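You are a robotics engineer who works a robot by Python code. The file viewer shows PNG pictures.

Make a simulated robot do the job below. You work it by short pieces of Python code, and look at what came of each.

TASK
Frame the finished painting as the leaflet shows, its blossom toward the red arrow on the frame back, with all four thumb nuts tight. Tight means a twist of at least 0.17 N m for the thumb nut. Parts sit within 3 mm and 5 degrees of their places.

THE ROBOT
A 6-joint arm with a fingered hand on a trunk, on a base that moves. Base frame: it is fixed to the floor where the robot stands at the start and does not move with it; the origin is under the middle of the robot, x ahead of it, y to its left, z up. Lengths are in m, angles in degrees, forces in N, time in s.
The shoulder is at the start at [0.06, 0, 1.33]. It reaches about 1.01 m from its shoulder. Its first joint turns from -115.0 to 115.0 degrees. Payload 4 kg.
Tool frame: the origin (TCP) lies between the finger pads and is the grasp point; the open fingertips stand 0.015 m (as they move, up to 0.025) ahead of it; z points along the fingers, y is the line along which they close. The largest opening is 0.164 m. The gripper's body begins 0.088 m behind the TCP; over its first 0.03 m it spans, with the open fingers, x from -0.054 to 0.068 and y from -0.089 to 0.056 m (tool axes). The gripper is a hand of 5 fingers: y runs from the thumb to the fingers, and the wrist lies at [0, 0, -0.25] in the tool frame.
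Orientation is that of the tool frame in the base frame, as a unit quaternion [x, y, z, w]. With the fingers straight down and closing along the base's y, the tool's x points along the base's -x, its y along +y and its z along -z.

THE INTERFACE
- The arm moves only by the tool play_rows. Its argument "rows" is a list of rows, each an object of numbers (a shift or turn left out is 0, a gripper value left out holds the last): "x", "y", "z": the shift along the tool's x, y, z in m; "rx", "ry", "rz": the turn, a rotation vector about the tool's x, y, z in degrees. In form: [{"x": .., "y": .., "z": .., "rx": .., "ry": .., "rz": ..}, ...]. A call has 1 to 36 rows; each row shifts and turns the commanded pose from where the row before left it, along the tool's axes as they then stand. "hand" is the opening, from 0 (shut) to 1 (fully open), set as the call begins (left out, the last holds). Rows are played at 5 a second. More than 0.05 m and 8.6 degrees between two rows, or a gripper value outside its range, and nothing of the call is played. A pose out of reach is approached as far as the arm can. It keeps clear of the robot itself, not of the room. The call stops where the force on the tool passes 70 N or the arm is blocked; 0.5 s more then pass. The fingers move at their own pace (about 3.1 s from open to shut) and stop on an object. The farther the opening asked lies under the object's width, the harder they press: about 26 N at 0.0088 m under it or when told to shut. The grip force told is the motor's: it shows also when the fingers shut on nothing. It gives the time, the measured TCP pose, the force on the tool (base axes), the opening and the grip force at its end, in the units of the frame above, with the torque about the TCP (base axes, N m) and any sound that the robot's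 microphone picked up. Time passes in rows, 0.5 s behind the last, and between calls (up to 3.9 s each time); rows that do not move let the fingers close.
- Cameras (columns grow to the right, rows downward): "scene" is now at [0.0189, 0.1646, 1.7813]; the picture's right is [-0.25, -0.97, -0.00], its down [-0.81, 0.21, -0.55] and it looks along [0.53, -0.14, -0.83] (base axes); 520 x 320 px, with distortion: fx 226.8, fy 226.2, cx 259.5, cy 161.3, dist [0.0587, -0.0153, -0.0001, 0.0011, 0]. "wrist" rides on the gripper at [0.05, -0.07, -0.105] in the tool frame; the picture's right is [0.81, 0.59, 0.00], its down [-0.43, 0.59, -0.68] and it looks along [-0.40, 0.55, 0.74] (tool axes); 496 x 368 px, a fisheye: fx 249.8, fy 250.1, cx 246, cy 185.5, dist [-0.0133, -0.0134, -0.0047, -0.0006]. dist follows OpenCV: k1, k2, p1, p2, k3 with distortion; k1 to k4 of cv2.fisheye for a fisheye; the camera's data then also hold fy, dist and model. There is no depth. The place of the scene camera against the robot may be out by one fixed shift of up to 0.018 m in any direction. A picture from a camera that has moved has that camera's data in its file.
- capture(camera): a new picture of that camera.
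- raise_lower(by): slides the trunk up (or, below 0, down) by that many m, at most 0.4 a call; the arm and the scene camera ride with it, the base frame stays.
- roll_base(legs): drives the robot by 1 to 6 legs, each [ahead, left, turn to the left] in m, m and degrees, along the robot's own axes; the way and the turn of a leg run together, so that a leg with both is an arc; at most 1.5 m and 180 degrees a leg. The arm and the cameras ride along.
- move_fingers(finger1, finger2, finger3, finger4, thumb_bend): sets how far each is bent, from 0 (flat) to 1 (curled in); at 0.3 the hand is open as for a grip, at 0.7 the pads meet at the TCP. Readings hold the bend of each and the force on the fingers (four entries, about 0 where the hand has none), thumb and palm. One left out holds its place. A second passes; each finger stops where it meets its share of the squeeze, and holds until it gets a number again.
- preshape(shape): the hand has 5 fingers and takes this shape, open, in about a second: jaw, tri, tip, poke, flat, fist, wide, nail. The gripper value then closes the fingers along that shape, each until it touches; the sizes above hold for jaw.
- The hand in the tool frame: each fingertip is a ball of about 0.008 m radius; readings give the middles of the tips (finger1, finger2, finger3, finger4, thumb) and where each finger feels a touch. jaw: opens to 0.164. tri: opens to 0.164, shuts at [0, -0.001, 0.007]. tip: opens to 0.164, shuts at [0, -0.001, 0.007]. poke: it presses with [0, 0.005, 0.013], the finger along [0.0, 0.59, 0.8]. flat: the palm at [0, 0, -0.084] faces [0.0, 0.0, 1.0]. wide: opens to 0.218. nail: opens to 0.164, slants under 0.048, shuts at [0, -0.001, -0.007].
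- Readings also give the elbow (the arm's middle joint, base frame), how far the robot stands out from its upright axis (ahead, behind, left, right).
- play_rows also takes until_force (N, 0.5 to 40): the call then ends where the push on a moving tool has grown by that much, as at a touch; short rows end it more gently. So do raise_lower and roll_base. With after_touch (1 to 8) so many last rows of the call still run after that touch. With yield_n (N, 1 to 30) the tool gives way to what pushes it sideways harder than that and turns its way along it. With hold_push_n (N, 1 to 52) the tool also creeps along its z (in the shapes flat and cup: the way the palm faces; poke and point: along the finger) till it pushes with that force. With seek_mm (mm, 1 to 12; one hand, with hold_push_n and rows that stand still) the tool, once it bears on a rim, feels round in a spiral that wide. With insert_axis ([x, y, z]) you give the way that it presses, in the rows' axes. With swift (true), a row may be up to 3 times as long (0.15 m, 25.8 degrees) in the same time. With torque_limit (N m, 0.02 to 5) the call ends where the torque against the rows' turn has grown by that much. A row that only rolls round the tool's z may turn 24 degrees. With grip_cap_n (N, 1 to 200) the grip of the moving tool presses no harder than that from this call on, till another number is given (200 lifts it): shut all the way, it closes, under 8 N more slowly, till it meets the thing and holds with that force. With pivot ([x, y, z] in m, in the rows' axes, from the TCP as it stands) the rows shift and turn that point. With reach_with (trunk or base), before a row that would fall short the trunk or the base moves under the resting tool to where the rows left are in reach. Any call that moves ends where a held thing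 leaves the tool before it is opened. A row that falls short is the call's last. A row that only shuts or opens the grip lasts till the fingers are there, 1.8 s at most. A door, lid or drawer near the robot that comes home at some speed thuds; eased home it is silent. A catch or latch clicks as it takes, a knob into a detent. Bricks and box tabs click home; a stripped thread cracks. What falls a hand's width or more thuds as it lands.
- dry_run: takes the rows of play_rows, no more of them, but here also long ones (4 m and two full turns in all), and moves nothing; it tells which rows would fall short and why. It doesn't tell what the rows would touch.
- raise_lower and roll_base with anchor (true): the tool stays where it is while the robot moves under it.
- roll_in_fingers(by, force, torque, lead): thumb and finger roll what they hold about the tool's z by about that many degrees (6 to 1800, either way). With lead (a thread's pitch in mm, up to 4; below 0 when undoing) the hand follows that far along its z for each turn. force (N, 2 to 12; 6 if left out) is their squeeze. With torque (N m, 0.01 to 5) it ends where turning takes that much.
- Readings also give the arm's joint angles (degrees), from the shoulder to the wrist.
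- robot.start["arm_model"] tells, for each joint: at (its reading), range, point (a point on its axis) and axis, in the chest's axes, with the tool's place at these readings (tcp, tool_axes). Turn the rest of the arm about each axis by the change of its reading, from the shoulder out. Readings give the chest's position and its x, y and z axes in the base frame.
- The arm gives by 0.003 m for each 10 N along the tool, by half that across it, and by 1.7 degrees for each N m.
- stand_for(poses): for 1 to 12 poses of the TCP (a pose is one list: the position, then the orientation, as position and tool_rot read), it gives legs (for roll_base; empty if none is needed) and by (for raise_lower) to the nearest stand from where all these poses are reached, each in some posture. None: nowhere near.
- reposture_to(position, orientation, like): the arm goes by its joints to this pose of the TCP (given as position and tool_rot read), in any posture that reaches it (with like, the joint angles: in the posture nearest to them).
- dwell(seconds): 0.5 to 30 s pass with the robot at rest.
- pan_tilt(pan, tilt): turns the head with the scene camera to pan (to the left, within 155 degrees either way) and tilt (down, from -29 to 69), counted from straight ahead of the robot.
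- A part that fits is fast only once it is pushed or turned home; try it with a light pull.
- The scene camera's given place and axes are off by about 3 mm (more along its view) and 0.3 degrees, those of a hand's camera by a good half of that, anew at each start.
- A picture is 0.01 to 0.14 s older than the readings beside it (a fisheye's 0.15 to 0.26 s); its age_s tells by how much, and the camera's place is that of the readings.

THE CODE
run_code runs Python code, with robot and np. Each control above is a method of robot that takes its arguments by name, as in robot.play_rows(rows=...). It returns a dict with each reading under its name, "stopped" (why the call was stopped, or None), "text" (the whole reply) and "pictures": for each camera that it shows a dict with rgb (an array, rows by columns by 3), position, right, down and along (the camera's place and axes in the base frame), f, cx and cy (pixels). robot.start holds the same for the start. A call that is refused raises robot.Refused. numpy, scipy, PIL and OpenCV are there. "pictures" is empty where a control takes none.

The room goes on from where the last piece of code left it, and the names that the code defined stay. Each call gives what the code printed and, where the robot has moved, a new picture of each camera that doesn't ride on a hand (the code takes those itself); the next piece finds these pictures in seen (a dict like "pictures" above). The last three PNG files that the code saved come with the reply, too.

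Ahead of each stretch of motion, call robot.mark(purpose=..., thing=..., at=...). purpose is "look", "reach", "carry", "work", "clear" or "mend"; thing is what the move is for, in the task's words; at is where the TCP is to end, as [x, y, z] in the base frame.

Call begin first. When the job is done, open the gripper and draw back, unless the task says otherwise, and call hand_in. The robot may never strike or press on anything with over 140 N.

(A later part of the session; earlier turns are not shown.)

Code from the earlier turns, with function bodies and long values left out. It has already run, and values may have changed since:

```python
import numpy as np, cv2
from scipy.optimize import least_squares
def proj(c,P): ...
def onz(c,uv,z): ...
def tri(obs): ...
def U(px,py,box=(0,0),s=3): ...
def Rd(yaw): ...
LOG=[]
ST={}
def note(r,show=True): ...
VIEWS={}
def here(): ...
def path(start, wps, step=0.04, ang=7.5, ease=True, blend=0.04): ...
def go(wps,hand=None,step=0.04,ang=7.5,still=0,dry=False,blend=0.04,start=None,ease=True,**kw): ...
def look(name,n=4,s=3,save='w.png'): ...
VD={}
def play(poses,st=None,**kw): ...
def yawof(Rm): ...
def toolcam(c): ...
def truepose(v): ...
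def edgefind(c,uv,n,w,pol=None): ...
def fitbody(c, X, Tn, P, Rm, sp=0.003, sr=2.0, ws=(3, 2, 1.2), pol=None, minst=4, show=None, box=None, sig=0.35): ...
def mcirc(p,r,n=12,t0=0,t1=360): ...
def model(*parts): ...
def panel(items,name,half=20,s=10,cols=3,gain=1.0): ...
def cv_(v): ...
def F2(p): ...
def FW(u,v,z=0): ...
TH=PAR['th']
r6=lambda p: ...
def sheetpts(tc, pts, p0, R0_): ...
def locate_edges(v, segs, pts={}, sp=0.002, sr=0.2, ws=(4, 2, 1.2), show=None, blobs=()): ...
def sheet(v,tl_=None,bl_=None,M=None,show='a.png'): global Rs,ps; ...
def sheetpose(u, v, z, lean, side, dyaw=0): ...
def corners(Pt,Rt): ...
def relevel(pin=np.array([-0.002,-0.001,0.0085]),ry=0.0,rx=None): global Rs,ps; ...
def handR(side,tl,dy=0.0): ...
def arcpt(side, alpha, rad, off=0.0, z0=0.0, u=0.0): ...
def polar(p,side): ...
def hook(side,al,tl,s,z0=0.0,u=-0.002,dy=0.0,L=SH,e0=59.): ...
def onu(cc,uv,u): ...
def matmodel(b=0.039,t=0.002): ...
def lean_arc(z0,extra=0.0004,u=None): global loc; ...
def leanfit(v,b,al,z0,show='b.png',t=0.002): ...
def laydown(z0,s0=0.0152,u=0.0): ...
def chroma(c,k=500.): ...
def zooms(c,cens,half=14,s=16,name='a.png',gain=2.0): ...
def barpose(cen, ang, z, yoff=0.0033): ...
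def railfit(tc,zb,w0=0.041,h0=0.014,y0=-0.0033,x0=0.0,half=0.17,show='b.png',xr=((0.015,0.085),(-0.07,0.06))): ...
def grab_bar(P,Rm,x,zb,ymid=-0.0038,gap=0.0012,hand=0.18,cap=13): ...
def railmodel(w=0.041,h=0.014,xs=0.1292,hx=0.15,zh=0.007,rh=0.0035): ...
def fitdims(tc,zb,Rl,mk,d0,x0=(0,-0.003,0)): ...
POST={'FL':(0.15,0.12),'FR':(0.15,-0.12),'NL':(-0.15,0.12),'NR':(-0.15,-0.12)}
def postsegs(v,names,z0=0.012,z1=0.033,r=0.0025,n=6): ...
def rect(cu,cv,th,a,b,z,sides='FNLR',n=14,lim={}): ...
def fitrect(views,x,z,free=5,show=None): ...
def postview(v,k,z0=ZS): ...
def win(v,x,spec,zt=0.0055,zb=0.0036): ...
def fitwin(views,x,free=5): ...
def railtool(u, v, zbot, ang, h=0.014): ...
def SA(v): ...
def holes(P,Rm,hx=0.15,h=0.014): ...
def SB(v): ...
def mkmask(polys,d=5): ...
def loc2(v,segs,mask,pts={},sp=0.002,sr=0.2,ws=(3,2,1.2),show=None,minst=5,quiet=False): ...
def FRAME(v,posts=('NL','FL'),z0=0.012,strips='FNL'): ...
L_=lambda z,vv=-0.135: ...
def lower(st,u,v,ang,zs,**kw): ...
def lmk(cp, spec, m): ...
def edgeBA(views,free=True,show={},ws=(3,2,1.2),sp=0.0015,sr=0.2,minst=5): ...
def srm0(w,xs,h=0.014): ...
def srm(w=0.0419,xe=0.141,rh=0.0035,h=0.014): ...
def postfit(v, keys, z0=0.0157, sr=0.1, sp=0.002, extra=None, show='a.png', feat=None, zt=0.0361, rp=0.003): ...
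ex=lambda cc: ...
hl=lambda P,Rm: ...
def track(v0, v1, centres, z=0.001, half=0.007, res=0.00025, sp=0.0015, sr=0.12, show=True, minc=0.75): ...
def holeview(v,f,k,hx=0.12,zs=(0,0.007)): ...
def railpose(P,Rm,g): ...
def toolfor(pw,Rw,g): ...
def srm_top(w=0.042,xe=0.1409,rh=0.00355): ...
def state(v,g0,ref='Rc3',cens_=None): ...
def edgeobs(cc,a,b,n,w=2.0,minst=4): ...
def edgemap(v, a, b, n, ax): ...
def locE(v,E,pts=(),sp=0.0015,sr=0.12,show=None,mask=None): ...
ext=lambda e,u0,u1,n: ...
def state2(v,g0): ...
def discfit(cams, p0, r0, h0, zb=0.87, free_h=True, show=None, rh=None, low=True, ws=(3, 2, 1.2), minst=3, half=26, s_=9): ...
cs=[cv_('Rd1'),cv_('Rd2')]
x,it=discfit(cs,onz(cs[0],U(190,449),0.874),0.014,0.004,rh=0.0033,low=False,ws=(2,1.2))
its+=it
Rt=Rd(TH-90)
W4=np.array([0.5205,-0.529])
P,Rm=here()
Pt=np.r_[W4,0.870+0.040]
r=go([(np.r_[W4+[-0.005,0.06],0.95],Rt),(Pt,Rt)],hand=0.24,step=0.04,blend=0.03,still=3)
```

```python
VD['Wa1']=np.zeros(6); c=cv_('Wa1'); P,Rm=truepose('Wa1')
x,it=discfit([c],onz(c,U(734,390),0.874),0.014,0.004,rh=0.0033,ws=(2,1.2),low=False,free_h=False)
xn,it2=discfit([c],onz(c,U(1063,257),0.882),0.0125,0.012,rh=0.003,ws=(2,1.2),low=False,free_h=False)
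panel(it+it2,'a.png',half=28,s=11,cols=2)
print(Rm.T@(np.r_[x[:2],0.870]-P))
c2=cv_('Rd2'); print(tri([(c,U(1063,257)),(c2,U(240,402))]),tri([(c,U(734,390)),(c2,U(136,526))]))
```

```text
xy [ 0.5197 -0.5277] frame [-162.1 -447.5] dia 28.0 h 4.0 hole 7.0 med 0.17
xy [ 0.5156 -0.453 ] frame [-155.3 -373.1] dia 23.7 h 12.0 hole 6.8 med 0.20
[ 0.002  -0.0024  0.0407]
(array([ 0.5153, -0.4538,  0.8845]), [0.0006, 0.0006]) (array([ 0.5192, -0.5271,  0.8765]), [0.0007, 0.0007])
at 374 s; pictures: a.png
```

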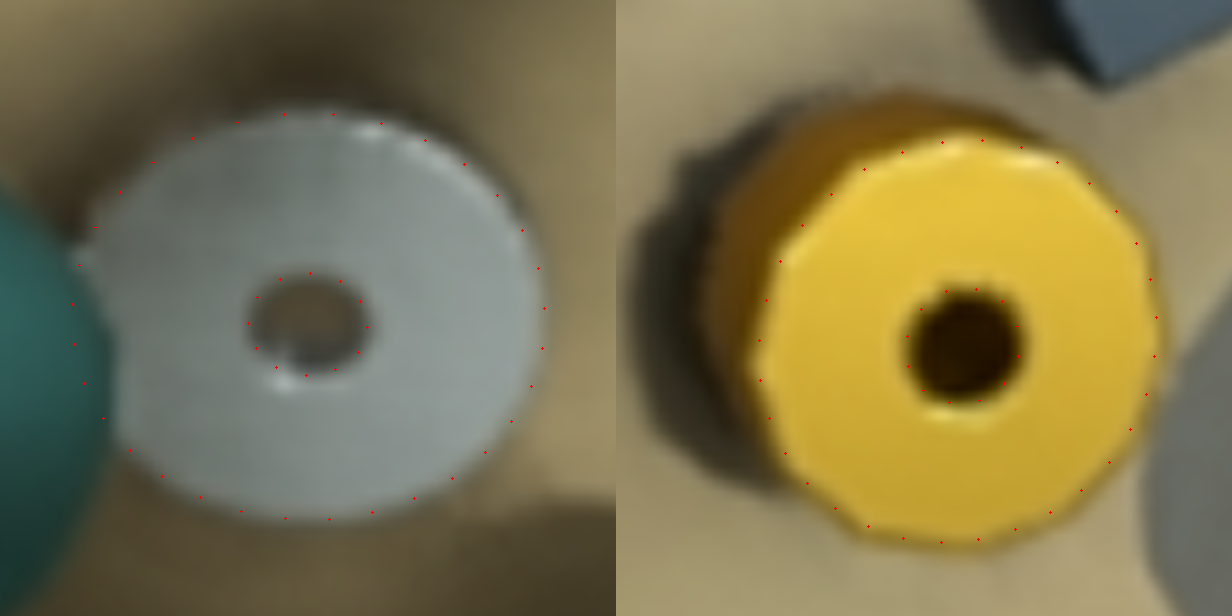

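```python
def pinch(P,Rm,xy,zs=0.870,cap=5,yc=-0.001,Rt=None):
    Rt=Rd(yawof(Rm)) if Rt is None else Rt; T=np.r_[xy,zs]-Rt@[0,yc,0]
    wps=[(np.r_[T[:2],zs+0.016],Rt),(np.r_[T[:2],zs+0.005],Rt)]
    poses=path((P,Rm),wps,0.008,2,False,0.004)+[(np.r_[T[:2],zs+z],Rt) for z in (0.0035,0.002,0.001,0,-0.001,-0.002,-0.003)]
    r=play(poses,(P,Rm),until_force=3); print(r['fingertips'],r['finger forces'])
    return r
r=pinch(P,Rm,x[:2])
c=look('Wa2',n=3)
```

```text
t=377.7 P [0.5186, -0.5295, 0.8689] z [-0.003 -0.003 -1.   ] y [ 0.99   0.141 -0.003] F [0.7, 0.1, 1.3] T [0.02, -0.02, 0.0] w 0.0394 g 0.1 stop stopped in row 12: the force on the tool changed by as much as was asked; the commanded pose now lies on the row's line, as far along as the tool got
   > touch: [-, [0.0146, 0.021, 0.0013], -, -, -]
   > joints allow a turn about the tool's z of: [210.0, -140.0]
   > stopped in row 12: the force on the tool changed by as much as was asked; the commanded pose now lies on the row's line, as far along as the tool got
   cam-TCP [ 0.5194 -0.5286  0.8702] yaw -81.92
[[0.1103, -0.0354, -0.0074], [0.0156, 0.0223, -0.0073], [-0.0165, 0.0219, -0.0083], [-0.1107, -0.0356, -0.0094], [-0.0002, -0.0288, -0.007]] [0.0, 0.8, 0.0, 0.0, 0.0, 0.1]
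at 378 s; pictures: scene, w.png
```

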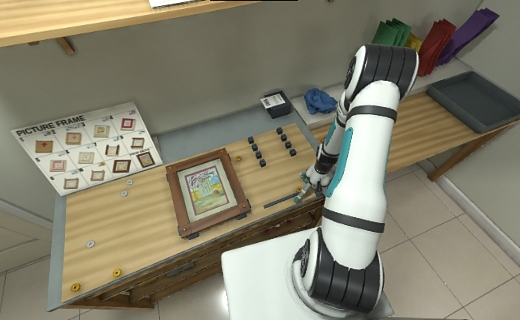

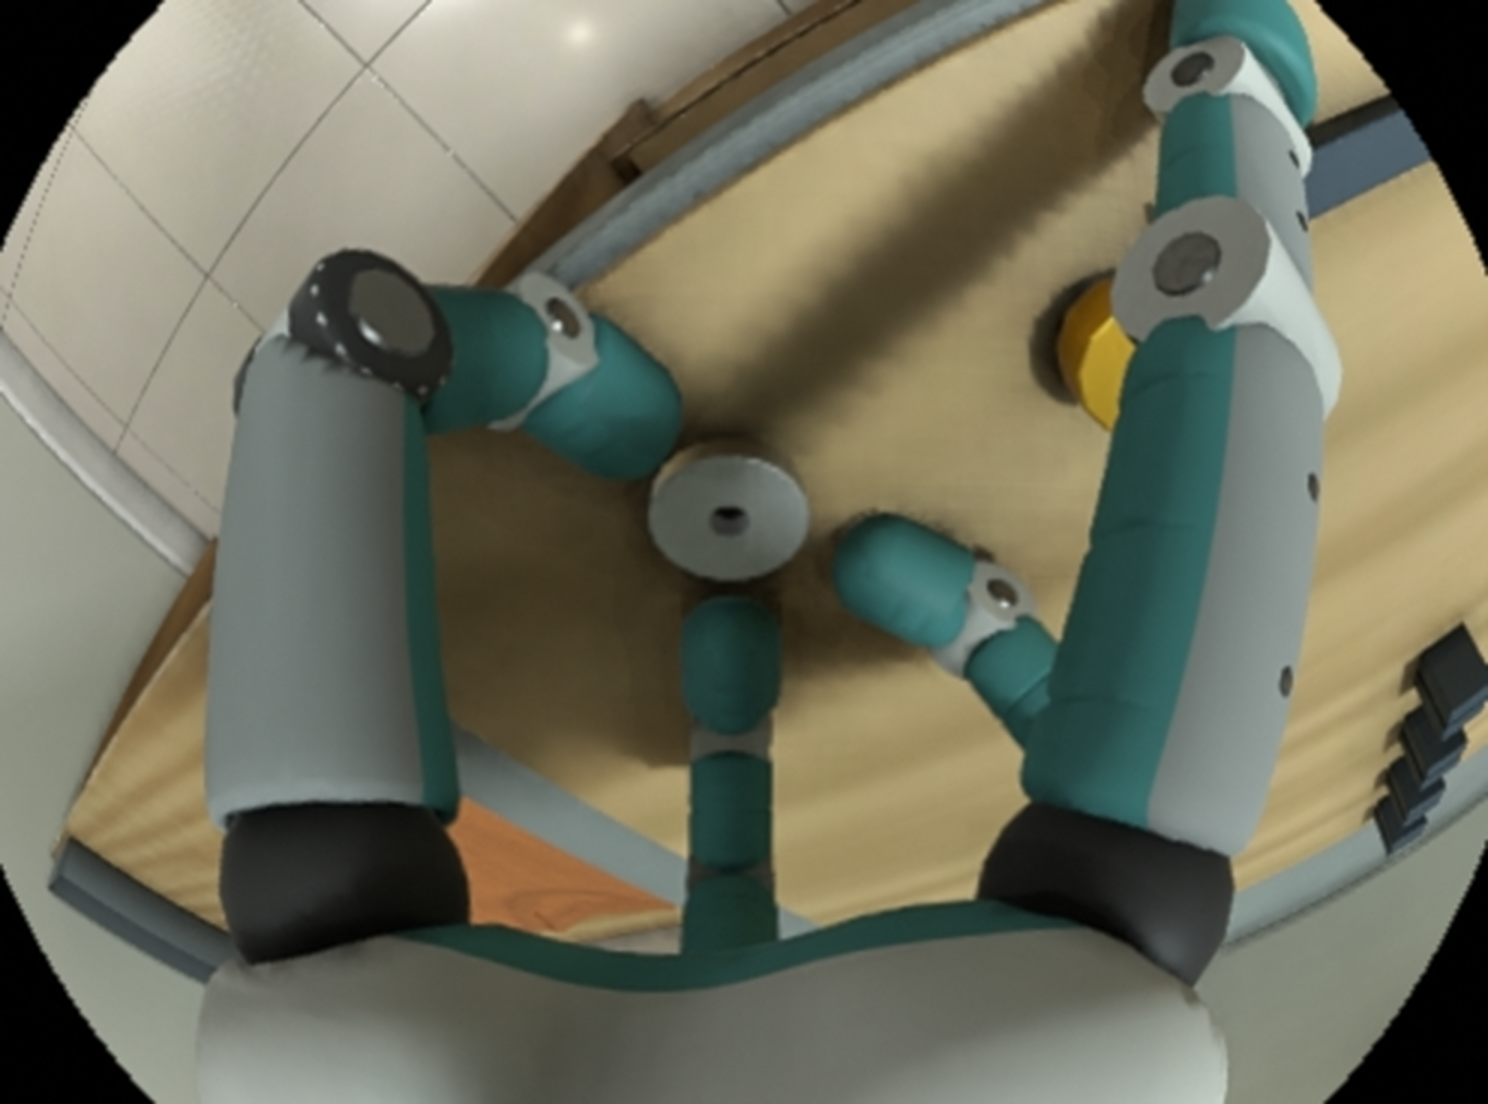

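```python
r=note(robot.play_rows(rows=[dict(x=0.0)]*4,hand=0.0,grip_cap_n=5,hold_push_n=3)); print(r['bend'],r['fingertips'],r['finger forces'])
c=look('Wa3',n=4)
```

```text
t=379.8 P [0.5193, -0.531, 0.8704] z [-0.008 -0.001 -1.   ] y [ 0.99   0.14  -0.008] F [-0.6, -1.3, 5.8] T [0.18, 0.22, 0.02] w 0.0222 g 4.9 stop None
   > mean force: [-0.35, -0.2, 3.46]
   > touch: [[0.1048, -0.0347, 0.0011], [0.0056, 0.0116, -0.002], [-0.0063, 0.0116, -0.0016], [-0.1012, -0.0341, 0.0017], [-0.002, -0.013, -0.0016]]
   > joints allow a turn about the tool's z of: [210.0, -140.0]
[0.11, 0.71, 0.71, 0.14, 0.59] [[0.1056, -0.0331, -0.0041], [0.0114, 0.015, -0.0076], [-0.0106, 0.0148, -0.0079], [-0.104, -0.0336, -0.0044], [0.0002, -0.0191, -0.0074]] [3.6, 2.8, 2.2, 2.7, 3.7, 0.0]
at 380 s; pictures: scene, w.png
```

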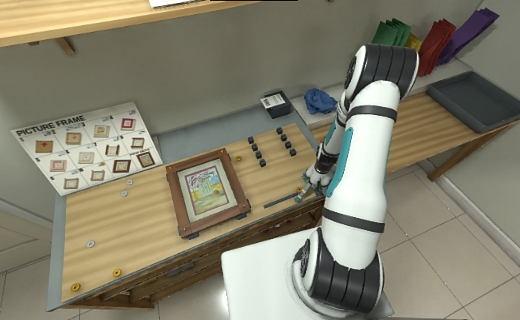

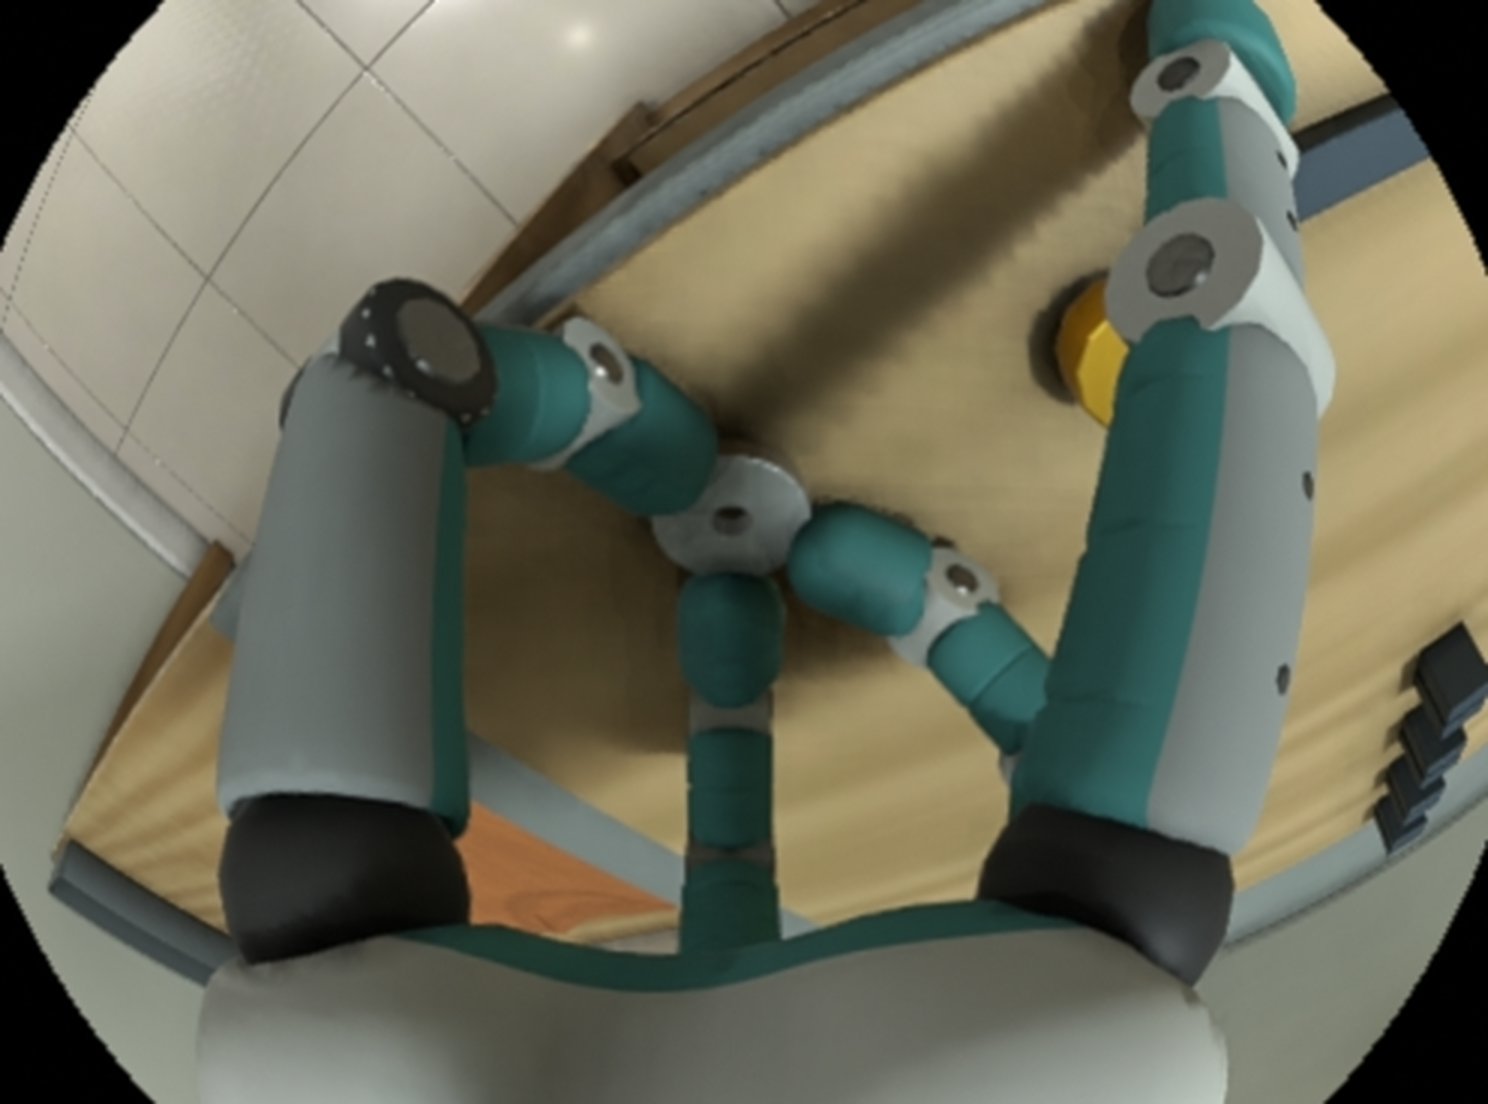

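```python
robot.mark(purpose='carry',thing='washer',at=[float(a) for a in FW(-0.15,-0.12,0.024)])
r=note(robot.play_rows(rows=[dict(z=-0.004),dict(z=-0.008),dict(z=-0.008),dict(z=-0.008)])); print(r['bend'],r['fingertips'],r['finger forces'])
c=look('Wa4',n=4)
```

```text
t=381.1 P [0.5184, -0.5303, 0.8975] z [-0.002 -0.006 -1.   ] y [ 0.99   0.14  -0.003] F [0.0, 0.1, -0.6] T [-0.01, 0.0, -0.02] w 0.0223 g 5.2 stop None
   > touch: [-, [0.0055, 0.0118, -0.0009], [-0.0062, 0.0115, -0.001], -, [-0.0043, -0.0124, -0.0008]]
   > joints allow a turn about the tool's z of: [210.0, -130.0]
[0.19, 0.71, 0.71, 0.23, 0.59] [[0.097, -0.0315, 0.0021], [0.0114, 0.015, -0.0076], [-0.0106, 0.0148, -0.0079], [-0.0939, -0.0295, 0.0026], [0.0002, -0.0191, -0.0074]] [0.0, 2.4, 2.3, 0.0, 3.4, 0.0]
at 381 s; pictures: scene, w.png
```

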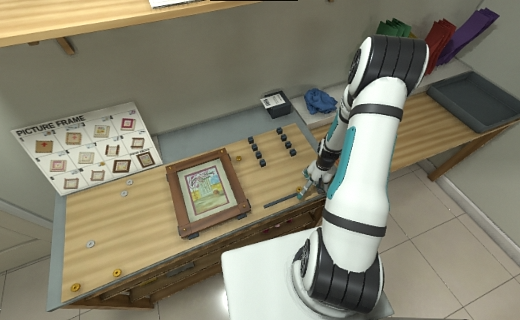

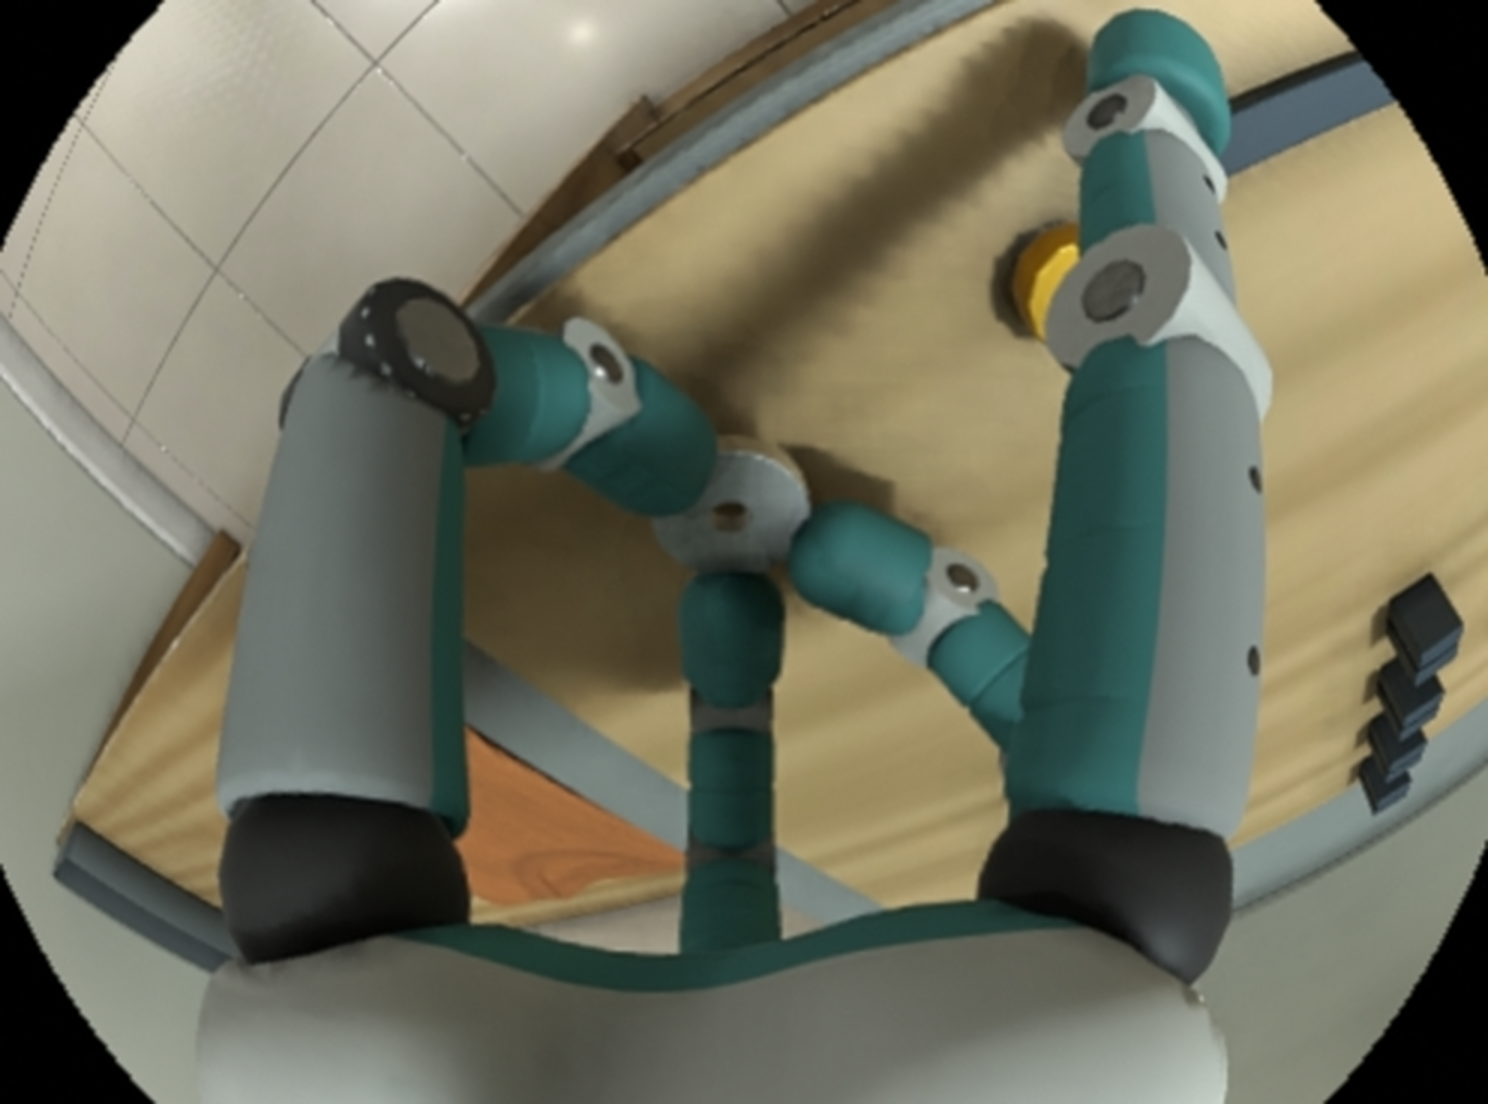

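```python
r=note(robot.dwell(seconds=1.0)); print(r['bend'],r['fingertips'],r['finger forces'])
for l in LOG:
    if l.get('shape')=='tri' and l['gripper_force']>3: print(l['clock'],l['width'],l['gripper_force'],l['bend'],l['finger forces'])
```

```text
t=382.1 P [0.5184, -0.5303, 0.8974] z [-0.004 -0.005 -1.   ] y [ 0.99   0.14  -0.005] F [-0.2, 0.3, 0.6] T [-0.02, -0.04, -0.01] w 0.0223 g 5.2 stop None
   > mean force: [-0.03, -0.08, -0.55]
   > touch: [-, [0.006, 0.0117, -0.0011], [-0.0058, 0.0119, -0.0007], -, [-0.004, -0.0133, -0.0005]]
[0.19, 0.71, 0.71, 0.23, 0.59] [[0.097, -0.0315, 0.0021], [0.0114, 0.015, -0.0076], [-0.0106, 0.0148, -0.0079], [-0.0939, -0.0295, 0.0026], [0.0002, -0.0191, -0.0074]] [0.1, 2.4, 2.3, 0.0, 3.4, 0.0]
19.3 0.0296 13.9 [0.11, 0.63, 0.63, 0.11, 0.63] [0.1, 7.7, 6.9, 0.0, 14.8, 0.1]
23.3 0.0283 13.9 [0.28, 0.64, 0.64, 0.28, 0.63] [0.0, 8.7, 8.2, 0.0, 16.7, 0.1]
24.5 0.0281 13.8 [0.28, 0.63, 0.64, 0.28, 0.63] [0.0, 8.7, 8.3, 0.1, 17.0, 0.1]
26.0 0.0285 14.0 [0.28, 0.64, 0.64, 0.28, 0.63] [0.1, 9.6, 8.2, 0.0, 17.7, 0.0]
28.6 0.0286 14.7 [0.28, 0.63, 0.64, 0.28, 0.63] [0.0, 9.1, 8.3, 0.0, 17.3, 0.0]
30.2 0.0289 14.6 [0.28, 0.64, 0.64, 0.28, 0.63] [0.0, 9.3, 8.1, 0.0, 17.5, 0.0]
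32.8 0.029 14.4 [0.28, 0.63, 0.63, 0.28, 0.63] [0.0, 9.9, 7.8, 0.1, 18.5, 0.1]
42.5 0.032 24.2 [0.18, 0.65, 0.65, 0.2, 0.62] [1.4, 11.6, 10.8, 0.0, 22.4, 0.0]
48.1 0.0327 23.6 [0.27, 0.65, 0.65, 0.27, 0.62] [0.1, 13.4, 12.1, 0.0, 25.8, 0.0]
73.6 0.0307 12.1 [0.17, 0.64, 0.64, 0.17, 0.62] [0.0, 6.2, 5.3, 0.0, 11.7, 0.1]
78.3 0.0303 12.3 [0.27, 0.64, 0.63, 0.27, 0.62] [0.0, 7.3, 6.4, 0.0, 13.7, 0.1]
81.9 0.0289 11.8 [0.27, 0.63, 0.63, 0.27, 0.63] [0.0, 7.5, 7.1, 0.0, 13.7, 0.0]
91.6 0.0297 12.3 [0.13, 0.63, 0.64, 0.13, 0.63] [0.0, 6.4, 6.7, 0.1, 13.6, 0.0]
97.3 0.0297 12.1 [0.27, 0.63, 0.64, 0.17, 0.63] [0.0, 6.5, 7.4, 0.0, 14.0, 0.0]
98.8 0.0298 11.9 [0.27, 0.63, 0.63, 0.17, 0.63] [0.0, 6.5, 7.2, 0.0, 13.8, 0.0]
101.8 0.0298 11.7 [0.27, 0.63, 0.63, 0.17, 0.63] [0.1, 6.8, 7.5, 0.0, 14.0, 0.1]
105.0 0.0301 11.6 [0.27, 0.63, 0.63, 0.17, 0.62] [0.0, 8.2, 7.4, 0.0, 14.7, 0.0]
120.9 0.0 14.1 [0.18, 0.7, 0.68, 0.17, 0.7] [0.0, 0.1, 14.1, 0.0, 13.0, 0.1]
124.3 0.0 9.0 [0.27, 0.7, 0.68, 0.27, 0.7] [0.0, 0.0, 9.5, 0.0, 8.7, 0.0]
131.0 0.0 8.7 [0.27, 0.7, 0.68, 0.27, 0.7] [0.0, 0.1, 9.6, 0.0, 8.5, 0.0]
133.3 0.0 8.7 [0.27, 0.7, 0.68, 0.27, 0.7] [0.1, 0.0, 9.7, 0.0, 8.4, 0.1]
135.5 0.0 9.4 [0.27, 0.7, 0.68, 0.27, 0.7] [0.0, 0.1, 9.6, 0.0, 8.4, 0.0]
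138.1 0.0 9.7 [0.27, 0.7, 0.68, 0.27, 0.7] [0.0, 0.1, 9.8, 0.0, 8.5, 0.0]
141.4 0.0 9.1 [0.27, 0.7, 0.69, 0.27, 0.7] [0.1, 0.1, 10.2, 0.1, 9.0, 0.0]
163.1 0.0003 8.8 [0.19, 0.69, 0.69, 0.18, 0.69] [0.1, 0.0, 9.3, 0.1, 8.1, 0.0]
166.3 0.0003 8.8 [0.27, 0.69, 0.69, 0.21, 0.69] [0.1, 0.0, 8.8, 0.0, 8.5, 0.0]
173.5 0.0003 9.5 [0.27, 0.69, 0.69, 0.21, 0.69] [0.1, 0.0, 9.0, 0.0, 7.9, 0.1]
177.1 0.0003 9.1 [0.27, 0.7, 0.69, 0.21, 0.69] [0.1, 0.0, 9.1, 0.0, 8.3, 0.1]
180.2 0.0003 9.3 [0.27, 0.7, 0.69, 0.21, 0.69] [0.0, 0.0, 9.3, 0.1, 8.2, 0.0]
200.8 0.0 8.6 [0.16, 0.69, 0.68, 0.2, 0.7] [0.0, 0.0, 10.1, 0.1, 10.1, 0.0]
203.9 0.0 8.5 [0.16, 0.69, 0.68, 0.28, 0.7] [0.0, 0.0, 10.3, 0.0, 10.1, 0.1]
211.0 0.0 9.0 [0.16, 0.7, 0.68, 0.28, 0.7] [0.0, 0.0, 9.8, 0.0, 9.0, 0.0]
215.0 0.0 9.1 [0.16, 0.7, 0.68, 0.28, 0.7] [0.1, 0.1, 9.8, 0.1, 8.9, 0.0]
218.2 0.0 9.0 [0.16, 0.7, 0.69, 0.28, 0.7] [0.1, 0.1, 11.2, 0.1, 10.8, 0.1]
238.6 0.0 13.9 [0.26, 0.69, 0.69, 0.22, 0.7] [0.0, 0.1, 13.5, 0.0, 13.2, 0.1]
242.0 0.0 13.8 [0.27, 0.69, 0.69, 0.27, 0.7] [0.0, 10.6, 13.8, 0.0, 14.0, 0.0]
248.3 0.0 13.9 [0.27, 0.7, 0.69, 0.27, 0.7] [0.0, 10.8, 12.2, 0.0, 13.5, 0.1]
251.0 0.0 14.2 [0.27, 0.7, 0.69, 0.27, 0.7] [0.1, 11.0, 12.5, 0.0, 13.9, 0.0]
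254.3 0.0 13.6 [0.27, 0.7, 0.69, 0.27, 0.7] [0.0, 11.0, 12.0, 0.0, 13.4, 0.0]
258.3 0.0 14.1 [0.27, 0.7, 0.69, 0.27, 0.7] [0.0, 11.8, 13.3, 0.0, 14.8, 0.0]
278.1 0.045 12.6 [0.22, 0.6, 0.6, 0.19, 0.59] [0.6, 6.1, 6.4, 0.5, 11.2, 0.1]
282.5 0.045 12.7 [0.26, 0.6, 0.6, 0.2, 0.59] [1.5, 8.0, 6.8, 0.8, 12.4, 0.0]
284.6 0.0452 13.2 [0.26, 0.6, 0.6, 0.2, 0.59] [1.7, 8.0, 7.0, 1.0, 12.5, 0.0]
287.8 0.0452 13.3 [0.27, 0.6, 0.6, 0.2, 0.59] [1.6, 8.9, 7.3, 0.1, 12.8, 0.1]
289.9 0.046 12.6 [0.26, 0.6, 0.6, 0.2, 0.59] [1.7, 9.2, 6.6, 0.1, 13.9, 0.0]
292.1 0.0459 13.0 [0.27, 0.6, 0.6, 0.2, 0.59] [1.5, 8.5, 6.4, 0.2, 13.5, 0.1]
305.0 0.0462 13.5 [0.26, 0.6, 0.6, 0.25, 0.59] [1.4, 6.4, 7.8, 1.4, 11.5, 0.0]
307.5 0.0456 13.3 [0.26, 0.6, 0.6, 0.25, 0.59] [1.4, 6.9, 7.8, 1.5, 11.8, 0.1]
309.6 0.0444 12.5 [0.26, 0.6, 0.6, 0.25, 0.59] [1.5, 7.7, 8.3, 1.7, 12.7, 0.1]
312.2 0.0445 12.6 [0.26, 0.6, 0.6, 0.25, 0.59] [1.5, 7.8, 8.0, 1.6, 12.4, 0.0]
315.4 0.0449 13.1 [0.26, 0.6, 0.6, 0.25, 0.59] [1.6, 7.9, 8.3, 1.8, 12.6, 0.1]
323.5 0.0453 12.7 [0.21, 0.6, 0.6, 0.19, 0.59] [0.2, 6.4, 5.6, 0.1, 11.8, 0.1]
328.6 0.045 13.5 [0.26, 0.6, 0.6, 0.26, 0.59] [1.4, 8.1, 7.0, 1.1, 12.4, 0.0]
330.7 0.045 13.2 [0.26, 0.6, 0.6, 0.26, 0.59] [1.5, 8.0, 6.8, 1.1, 12.4, 0.0]
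332.1 0.0444 12.6 [0.26, 0.6, 0.6, 0.26, 0.59] [1.5, 8.4, 7.4, 1.3, 13.1, 0.0]
334.3 0.0446 13.3 [0.26, 0.6, 0.6, 0.27, 0.59] [1.7, 8.8, 7.0, 1.1, 13.2, 0.0]
335.5 0.045 12.8 [0.26, 0.6, 0.6, 0.27, 0.59] [2.0, 9.1, 7.2, 1.2, 13.6, 0.0]
337.1 0.0453 13.0 [0.26, 0.6, 0.6, 0.27, 0.59] [2.2, 9.2, 7.5, 0.7, 13.2, 0.0]
339.1 0.0453 13.1 [0.26, 0.6, 0.6, 0.27, 0.59] [2.2, 8.9, 7.4, 1.4, 13.3, 0.1]
340.9 0.044 13.1 [0.26, 0.6, 0.6, 0.27, 0.59] [3.4, 8.7, 7.3, 1.1, 13.1, 0.0]
341.3 0.044 13.0 [0.26, 0.6, 0.6, 0.27, 0.59] [3.1, 8.7, 7.3, 1.2, 13.4, 0.0]
351.7 0.045 12.7 [0.22, 0.6, 0.6, 0.23, 0.59] [0.8, 6.5, 6.3, 0.8, 11.5, 0.0]
356.5 0.0446 12.7 [0.26, 0.6, 0.6, 0.26, 0.59] [1.9, 7.7, 7.7, 1.6, 12.1, 0.1]
358.6 0.0446 13.1 [0.26, 0.6, 0.6, 0.26, 0.59] [1.9, 8.0, 7.8, 1.5, 12.3, 0.1]
361.2 0.046 12.8 [0.26, 0.6, 0.6, 0.26, 0.59] [2.3, 8.3, 8.4, 1.9, 12.7, 0.0]
363.1 0.0459 12.9 [0.26, 0.6, 0.6, 0.26, 0.59] [2.0, 8.6, 8.8, 1.9, 12.3, 0.0]
366.3 0.0459 13.0 [0.26, 0.6, 0.6, 0.26, 0.59] [1.8, 8.2, 8.2, 1.7, 12.2, 0.0]
at 382 s; pictures: scene
```

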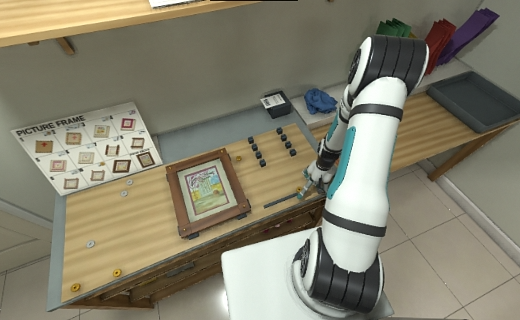

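```python
def washfit(v,p0=(0,0,-0.001),r=0.014,rh=0.0035,show=None,arcs=((-48,12),(88,92),(168,212)),R0=None,sr=(3,3,0.01)):
    tc=toolcam(VIEWS[v]); parts=[mcirc((0,0,0),r,max(2,int((b-a)/4)),a,b) for a,b in arcs]+[mcirc((0,0,0),rh,16)]
    g=fitbody(tc,*model(*parts),np.array(p0),np.eye(3) if R0 is None else R0,sp=[.002,.002,.001],sr=list(sr),ws=(2,1.2,1.0),minst=2.5)
    if show:
        full=model(mcirc((0,0,0),r,40),mcirc((0,0,0),rh,16),mcirc((0,0,0.004),r,14,-110,10))[0]@g[1].T+g[0]
        panel([(v,tc,g[0],[(full,(255,0,0)),(model(*parts)[0]@g[1].T+g[0],(0,255,0))]),(v,tc,g[0],[])],show,half=34,s=10,cols=2,gain=1.5)
    return g
print(ST['clock'],ST['width'],ST['gripper_force'])
look('Wa4',n=8,save=None)
for v in ('Wa2','Wa3','Wa4'): gw=washfit(v,show='a.png')
```

```text
382.1 0.0223 5.2
fit n=44/44 med|e| 0.14 px; P [ 0.     -0.0006 -0.0045] rot [ 0.14 -1.23  0.  ] sd mm [0.4  0.56 0.81] deg [0.79 1.   0.01]
fit n=44/44 med|e| 0.12 px; P [-0.0001  0.0003 -0.0036] rot [-0.08 -1.79  0.  ] sd mm [0.37 0.51 0.74] deg [0.77 0.97 0.01]
fit n=44/44 med|e| 0.28 px; P [ 0.0009 -0.001  -0.0045] rot [ 2.   -2.89 -0.  ] sd mm [0.42 0.53 0.8 ] deg [1.01 1.07 0.01]
at 382 s; pictures: a.png
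```

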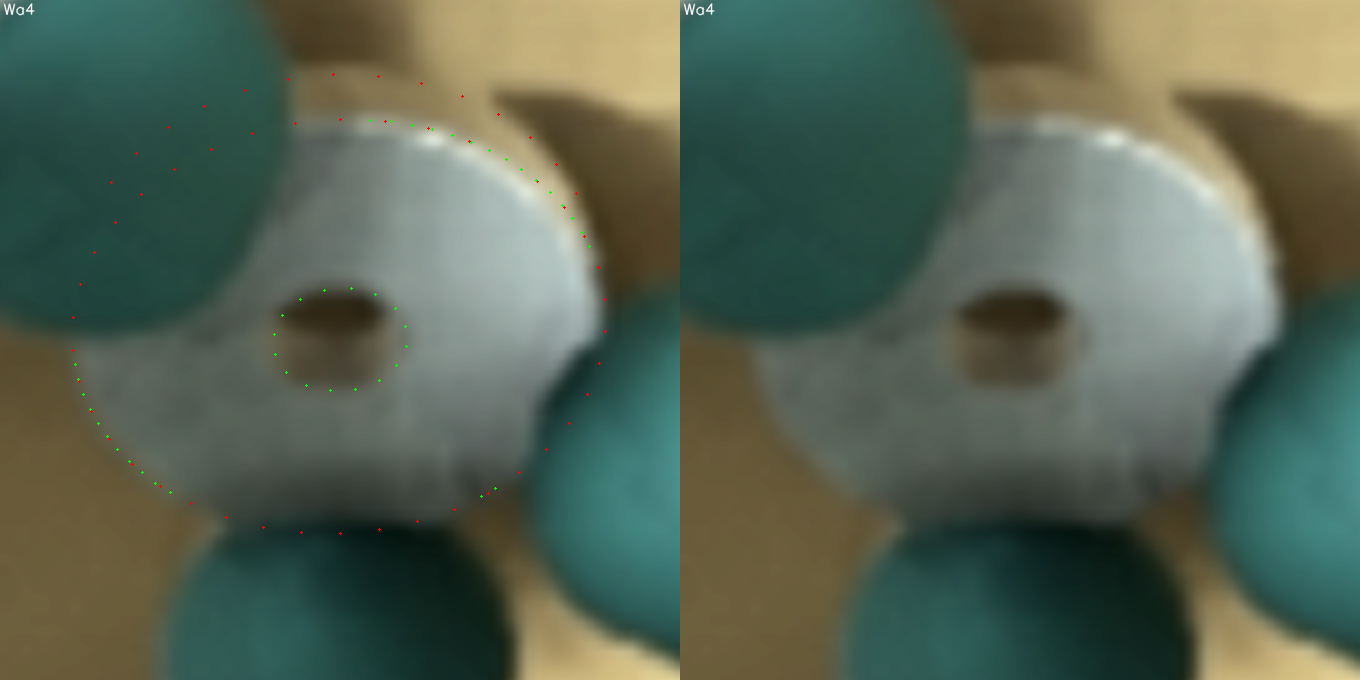

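```python
PW=np.array([0.0002,-0.0001,0.002])   # middle of the washer's underside, tool frame
def overpost(k,z,ang,pw=None,d=(0,0)):
    Rt=Rd(TH+ang-180); return FW(POST[k][0]+d[0],POST[k][1]+d[1],z)-Rt@(PW if pw is None else pw),Rt
P,Rm=here(); Pt,Rt=overpost('NR',0.058,100)
wps=[(P+[0,0.004,0.03],Rm),(Pt+[0.004,-0.07,0.012],Rt),(Pt,Rt)]
r=go(wps,step=0.025,blend=0.025,still=3); print(r['bend'],r['finger forces'])
c=look('Wa5',n=8); VD['Wa5']=np.zeros(6)
```

```text
t=386.2 P [0.4813, -0.2016, 0.9414] z [-0.006  0.002 -1.   ] y [ 0.949  0.316 -0.005] F [0.1, 0.0, -0.4] T [-0.04, -0.01, -0.05] w 0.0217 g 5.1 stop None
   > mean force: [-0.19, 0.35, -0.45]
   > touch: [-, [0.0053, 0.0119, -0.0009], [-0.0052, 0.0123, -0.0002], -, [-0.0036, -0.0137, -0.0011]]
   > joints allow a turn about the tool's z of: [170.0, -170.0]
   cam-TCP [ 0.4815 -0.2006  0.9425] err mm [-3.3  1.4 -0.1] deg [ 0.25  0.34 -0.02]
[0.19, 0.71, 0.71, 0.23, 0.59] [0.0, 1.9, 1.6, 0.0, 3.0, 0.0]
at 386 s; pictures: scene, w.png
```

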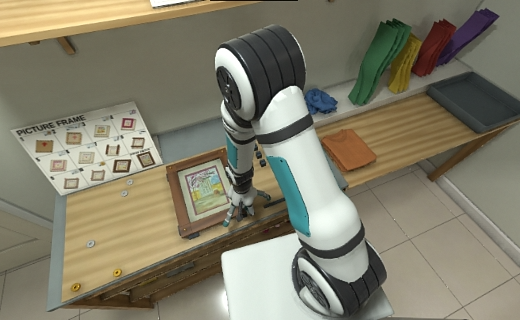

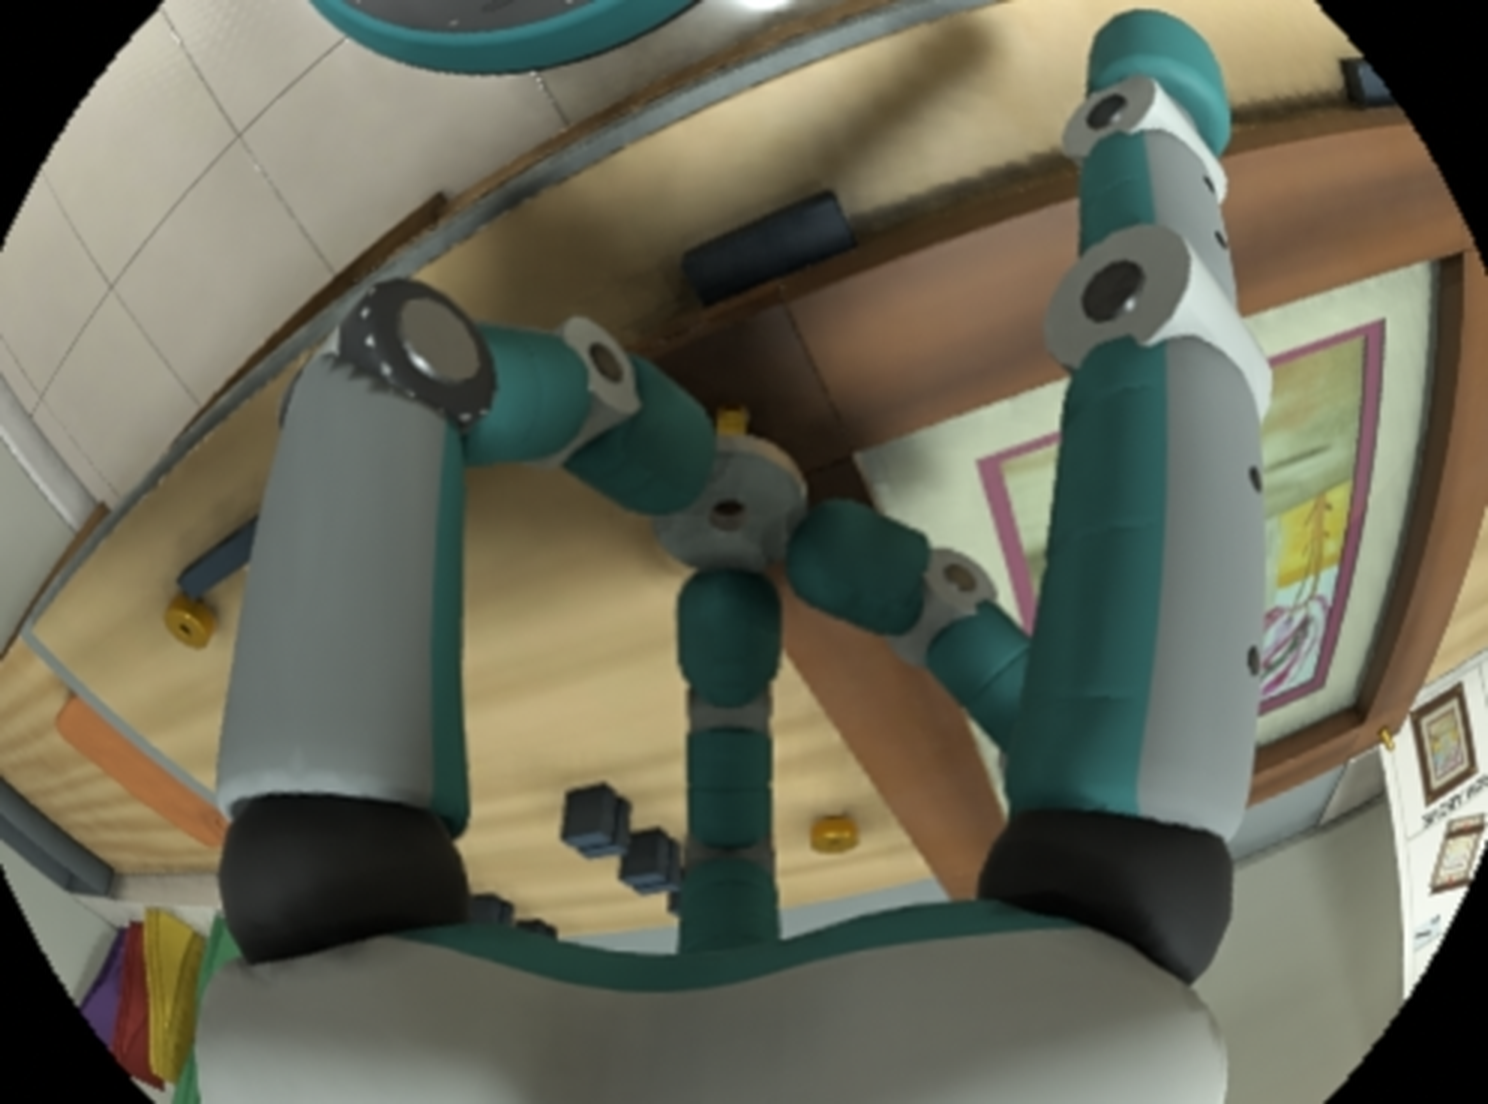

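```python
def polymask(polys,circ=()):
    M=np.zeros((1104,1488),np.uint8)
    for p in polys: cv2.fillPoly(M,[np.array(p,np.int32)],1)
    for (x_,y_,r_) in circ: cv2.circle(M,(x_,y_),r_,1,-1)
    yy,xx_=np.mgrid[:1104,:1488]; M[np.hypot(xx_-738,yy-556)>785]=1; M[:8]=1; M[:,:8]=1; M[:,-8:]=1
    return M
TH_=[(210,790),(245,560),(275,400),(335,335),(368,275),(440,270),(500,315),(590,305),(645,348),(724,420),(720,500),(650,526),(560,475),(476,475),(476,830),(484,930),(210,960)]
F3_=[(670,565),(790,565),(786,950),(672,950)]
F2_=[(780,520),(828,490),(900,500),(937,538),(1003,558),(1045,640),(1020,775),(922,676),(888,644),(797,612)]
F1_=[(1078,20),(1150,0),(1240,40),(1240,180),(1280,390),(1268,430),(1262,830),(1240,980),(972,910),(998,810),(1040,560),(1058,380),(1036,320),(1072,250),(1056,140)]
PALM=[(190,960),(400,925),(660,945),(980,890),(1240,980),(1240,1104),(190,1104)]
MASKN=polymask([TH_,F3_,F2_,F1_,PALM],[(730,505,88)])
ZT=0.0227
RE={'No':((-0.171,-0.135,ZT),(-0.171,0.135,ZT),46),'Ni':((-0.129,-0.093,ZT),(-0.129,0.093,ZT),32),
    'Fo':((0.171,-0.135,ZT),(0.171,0.135,ZT),46),'Fi':((0.129,-0.093,ZT),(0.129,0.093,ZT),32),
    'Ro':((-0.165,-0.141,ZT),(0.165,-0.141,ZT),56),'Ri':((-0.123,-0.099,ZT),(0.123,-0.099,ZT),42),
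    'Lo':((-0.165,0.1405,ZT),(0.165,0.1405,ZT),56),'Li':((-0.123,0.0985,ZT),(0.123,0.0985,ZT),42)}
VD['Wa5']=np.zeros(6)
P,Rm=locE('Wa5',list(RE.values()),mask=MASKN,show='b.png',sr=0.15)
gw=washfit('Wa5',p0=(0,0,-0.003))
cc=cv_('Wa5'); tc=toolcam(VIEWS['Wa5'])
panel([postview('Wa5','NR',ZT),('w',tc,np.array([0,0,-0.003]),[(model(mcirc((0.0002,-0.0001,-0.003),0.014,40),mcirc((0.0002,-0.0001,-0.003),0.0035,16),mcirc((0.0002,-0.0001,0.002),0.014,14,-110,10))[0],(255,0,0))])],'a.png',half=32,s=10,cols=2,gain=1.8)
print((F2(P+Rm@PW)*1e3).round(1))
```

```text
[(24, -0.35), (22, 0.51), (16, 0.14), (10, 0.33), (36, -0.14), (14, -0.03), (27, -0.02), (42, 0.25)] vd [-0.9 -0.4 -2.1] [ 0.06 -0.24  0.06] sd [0.19 0.43 0.29] pose [-0.1534 -0.1185  0.0582] yaw-TH -79.96 [0.31 0.1 ]
fit n=44/44 med|e| 0.12 px; P [-0.0004 -0.0002 -0.0025] rot [-1.05 -2.   -0.  ] sd mm [0.35 0.47 0.7 ] deg [0.84 0.93 0.01]
[-153.5 -118.3   56.2]
at 386 s; pictures: b.png, a.png
```

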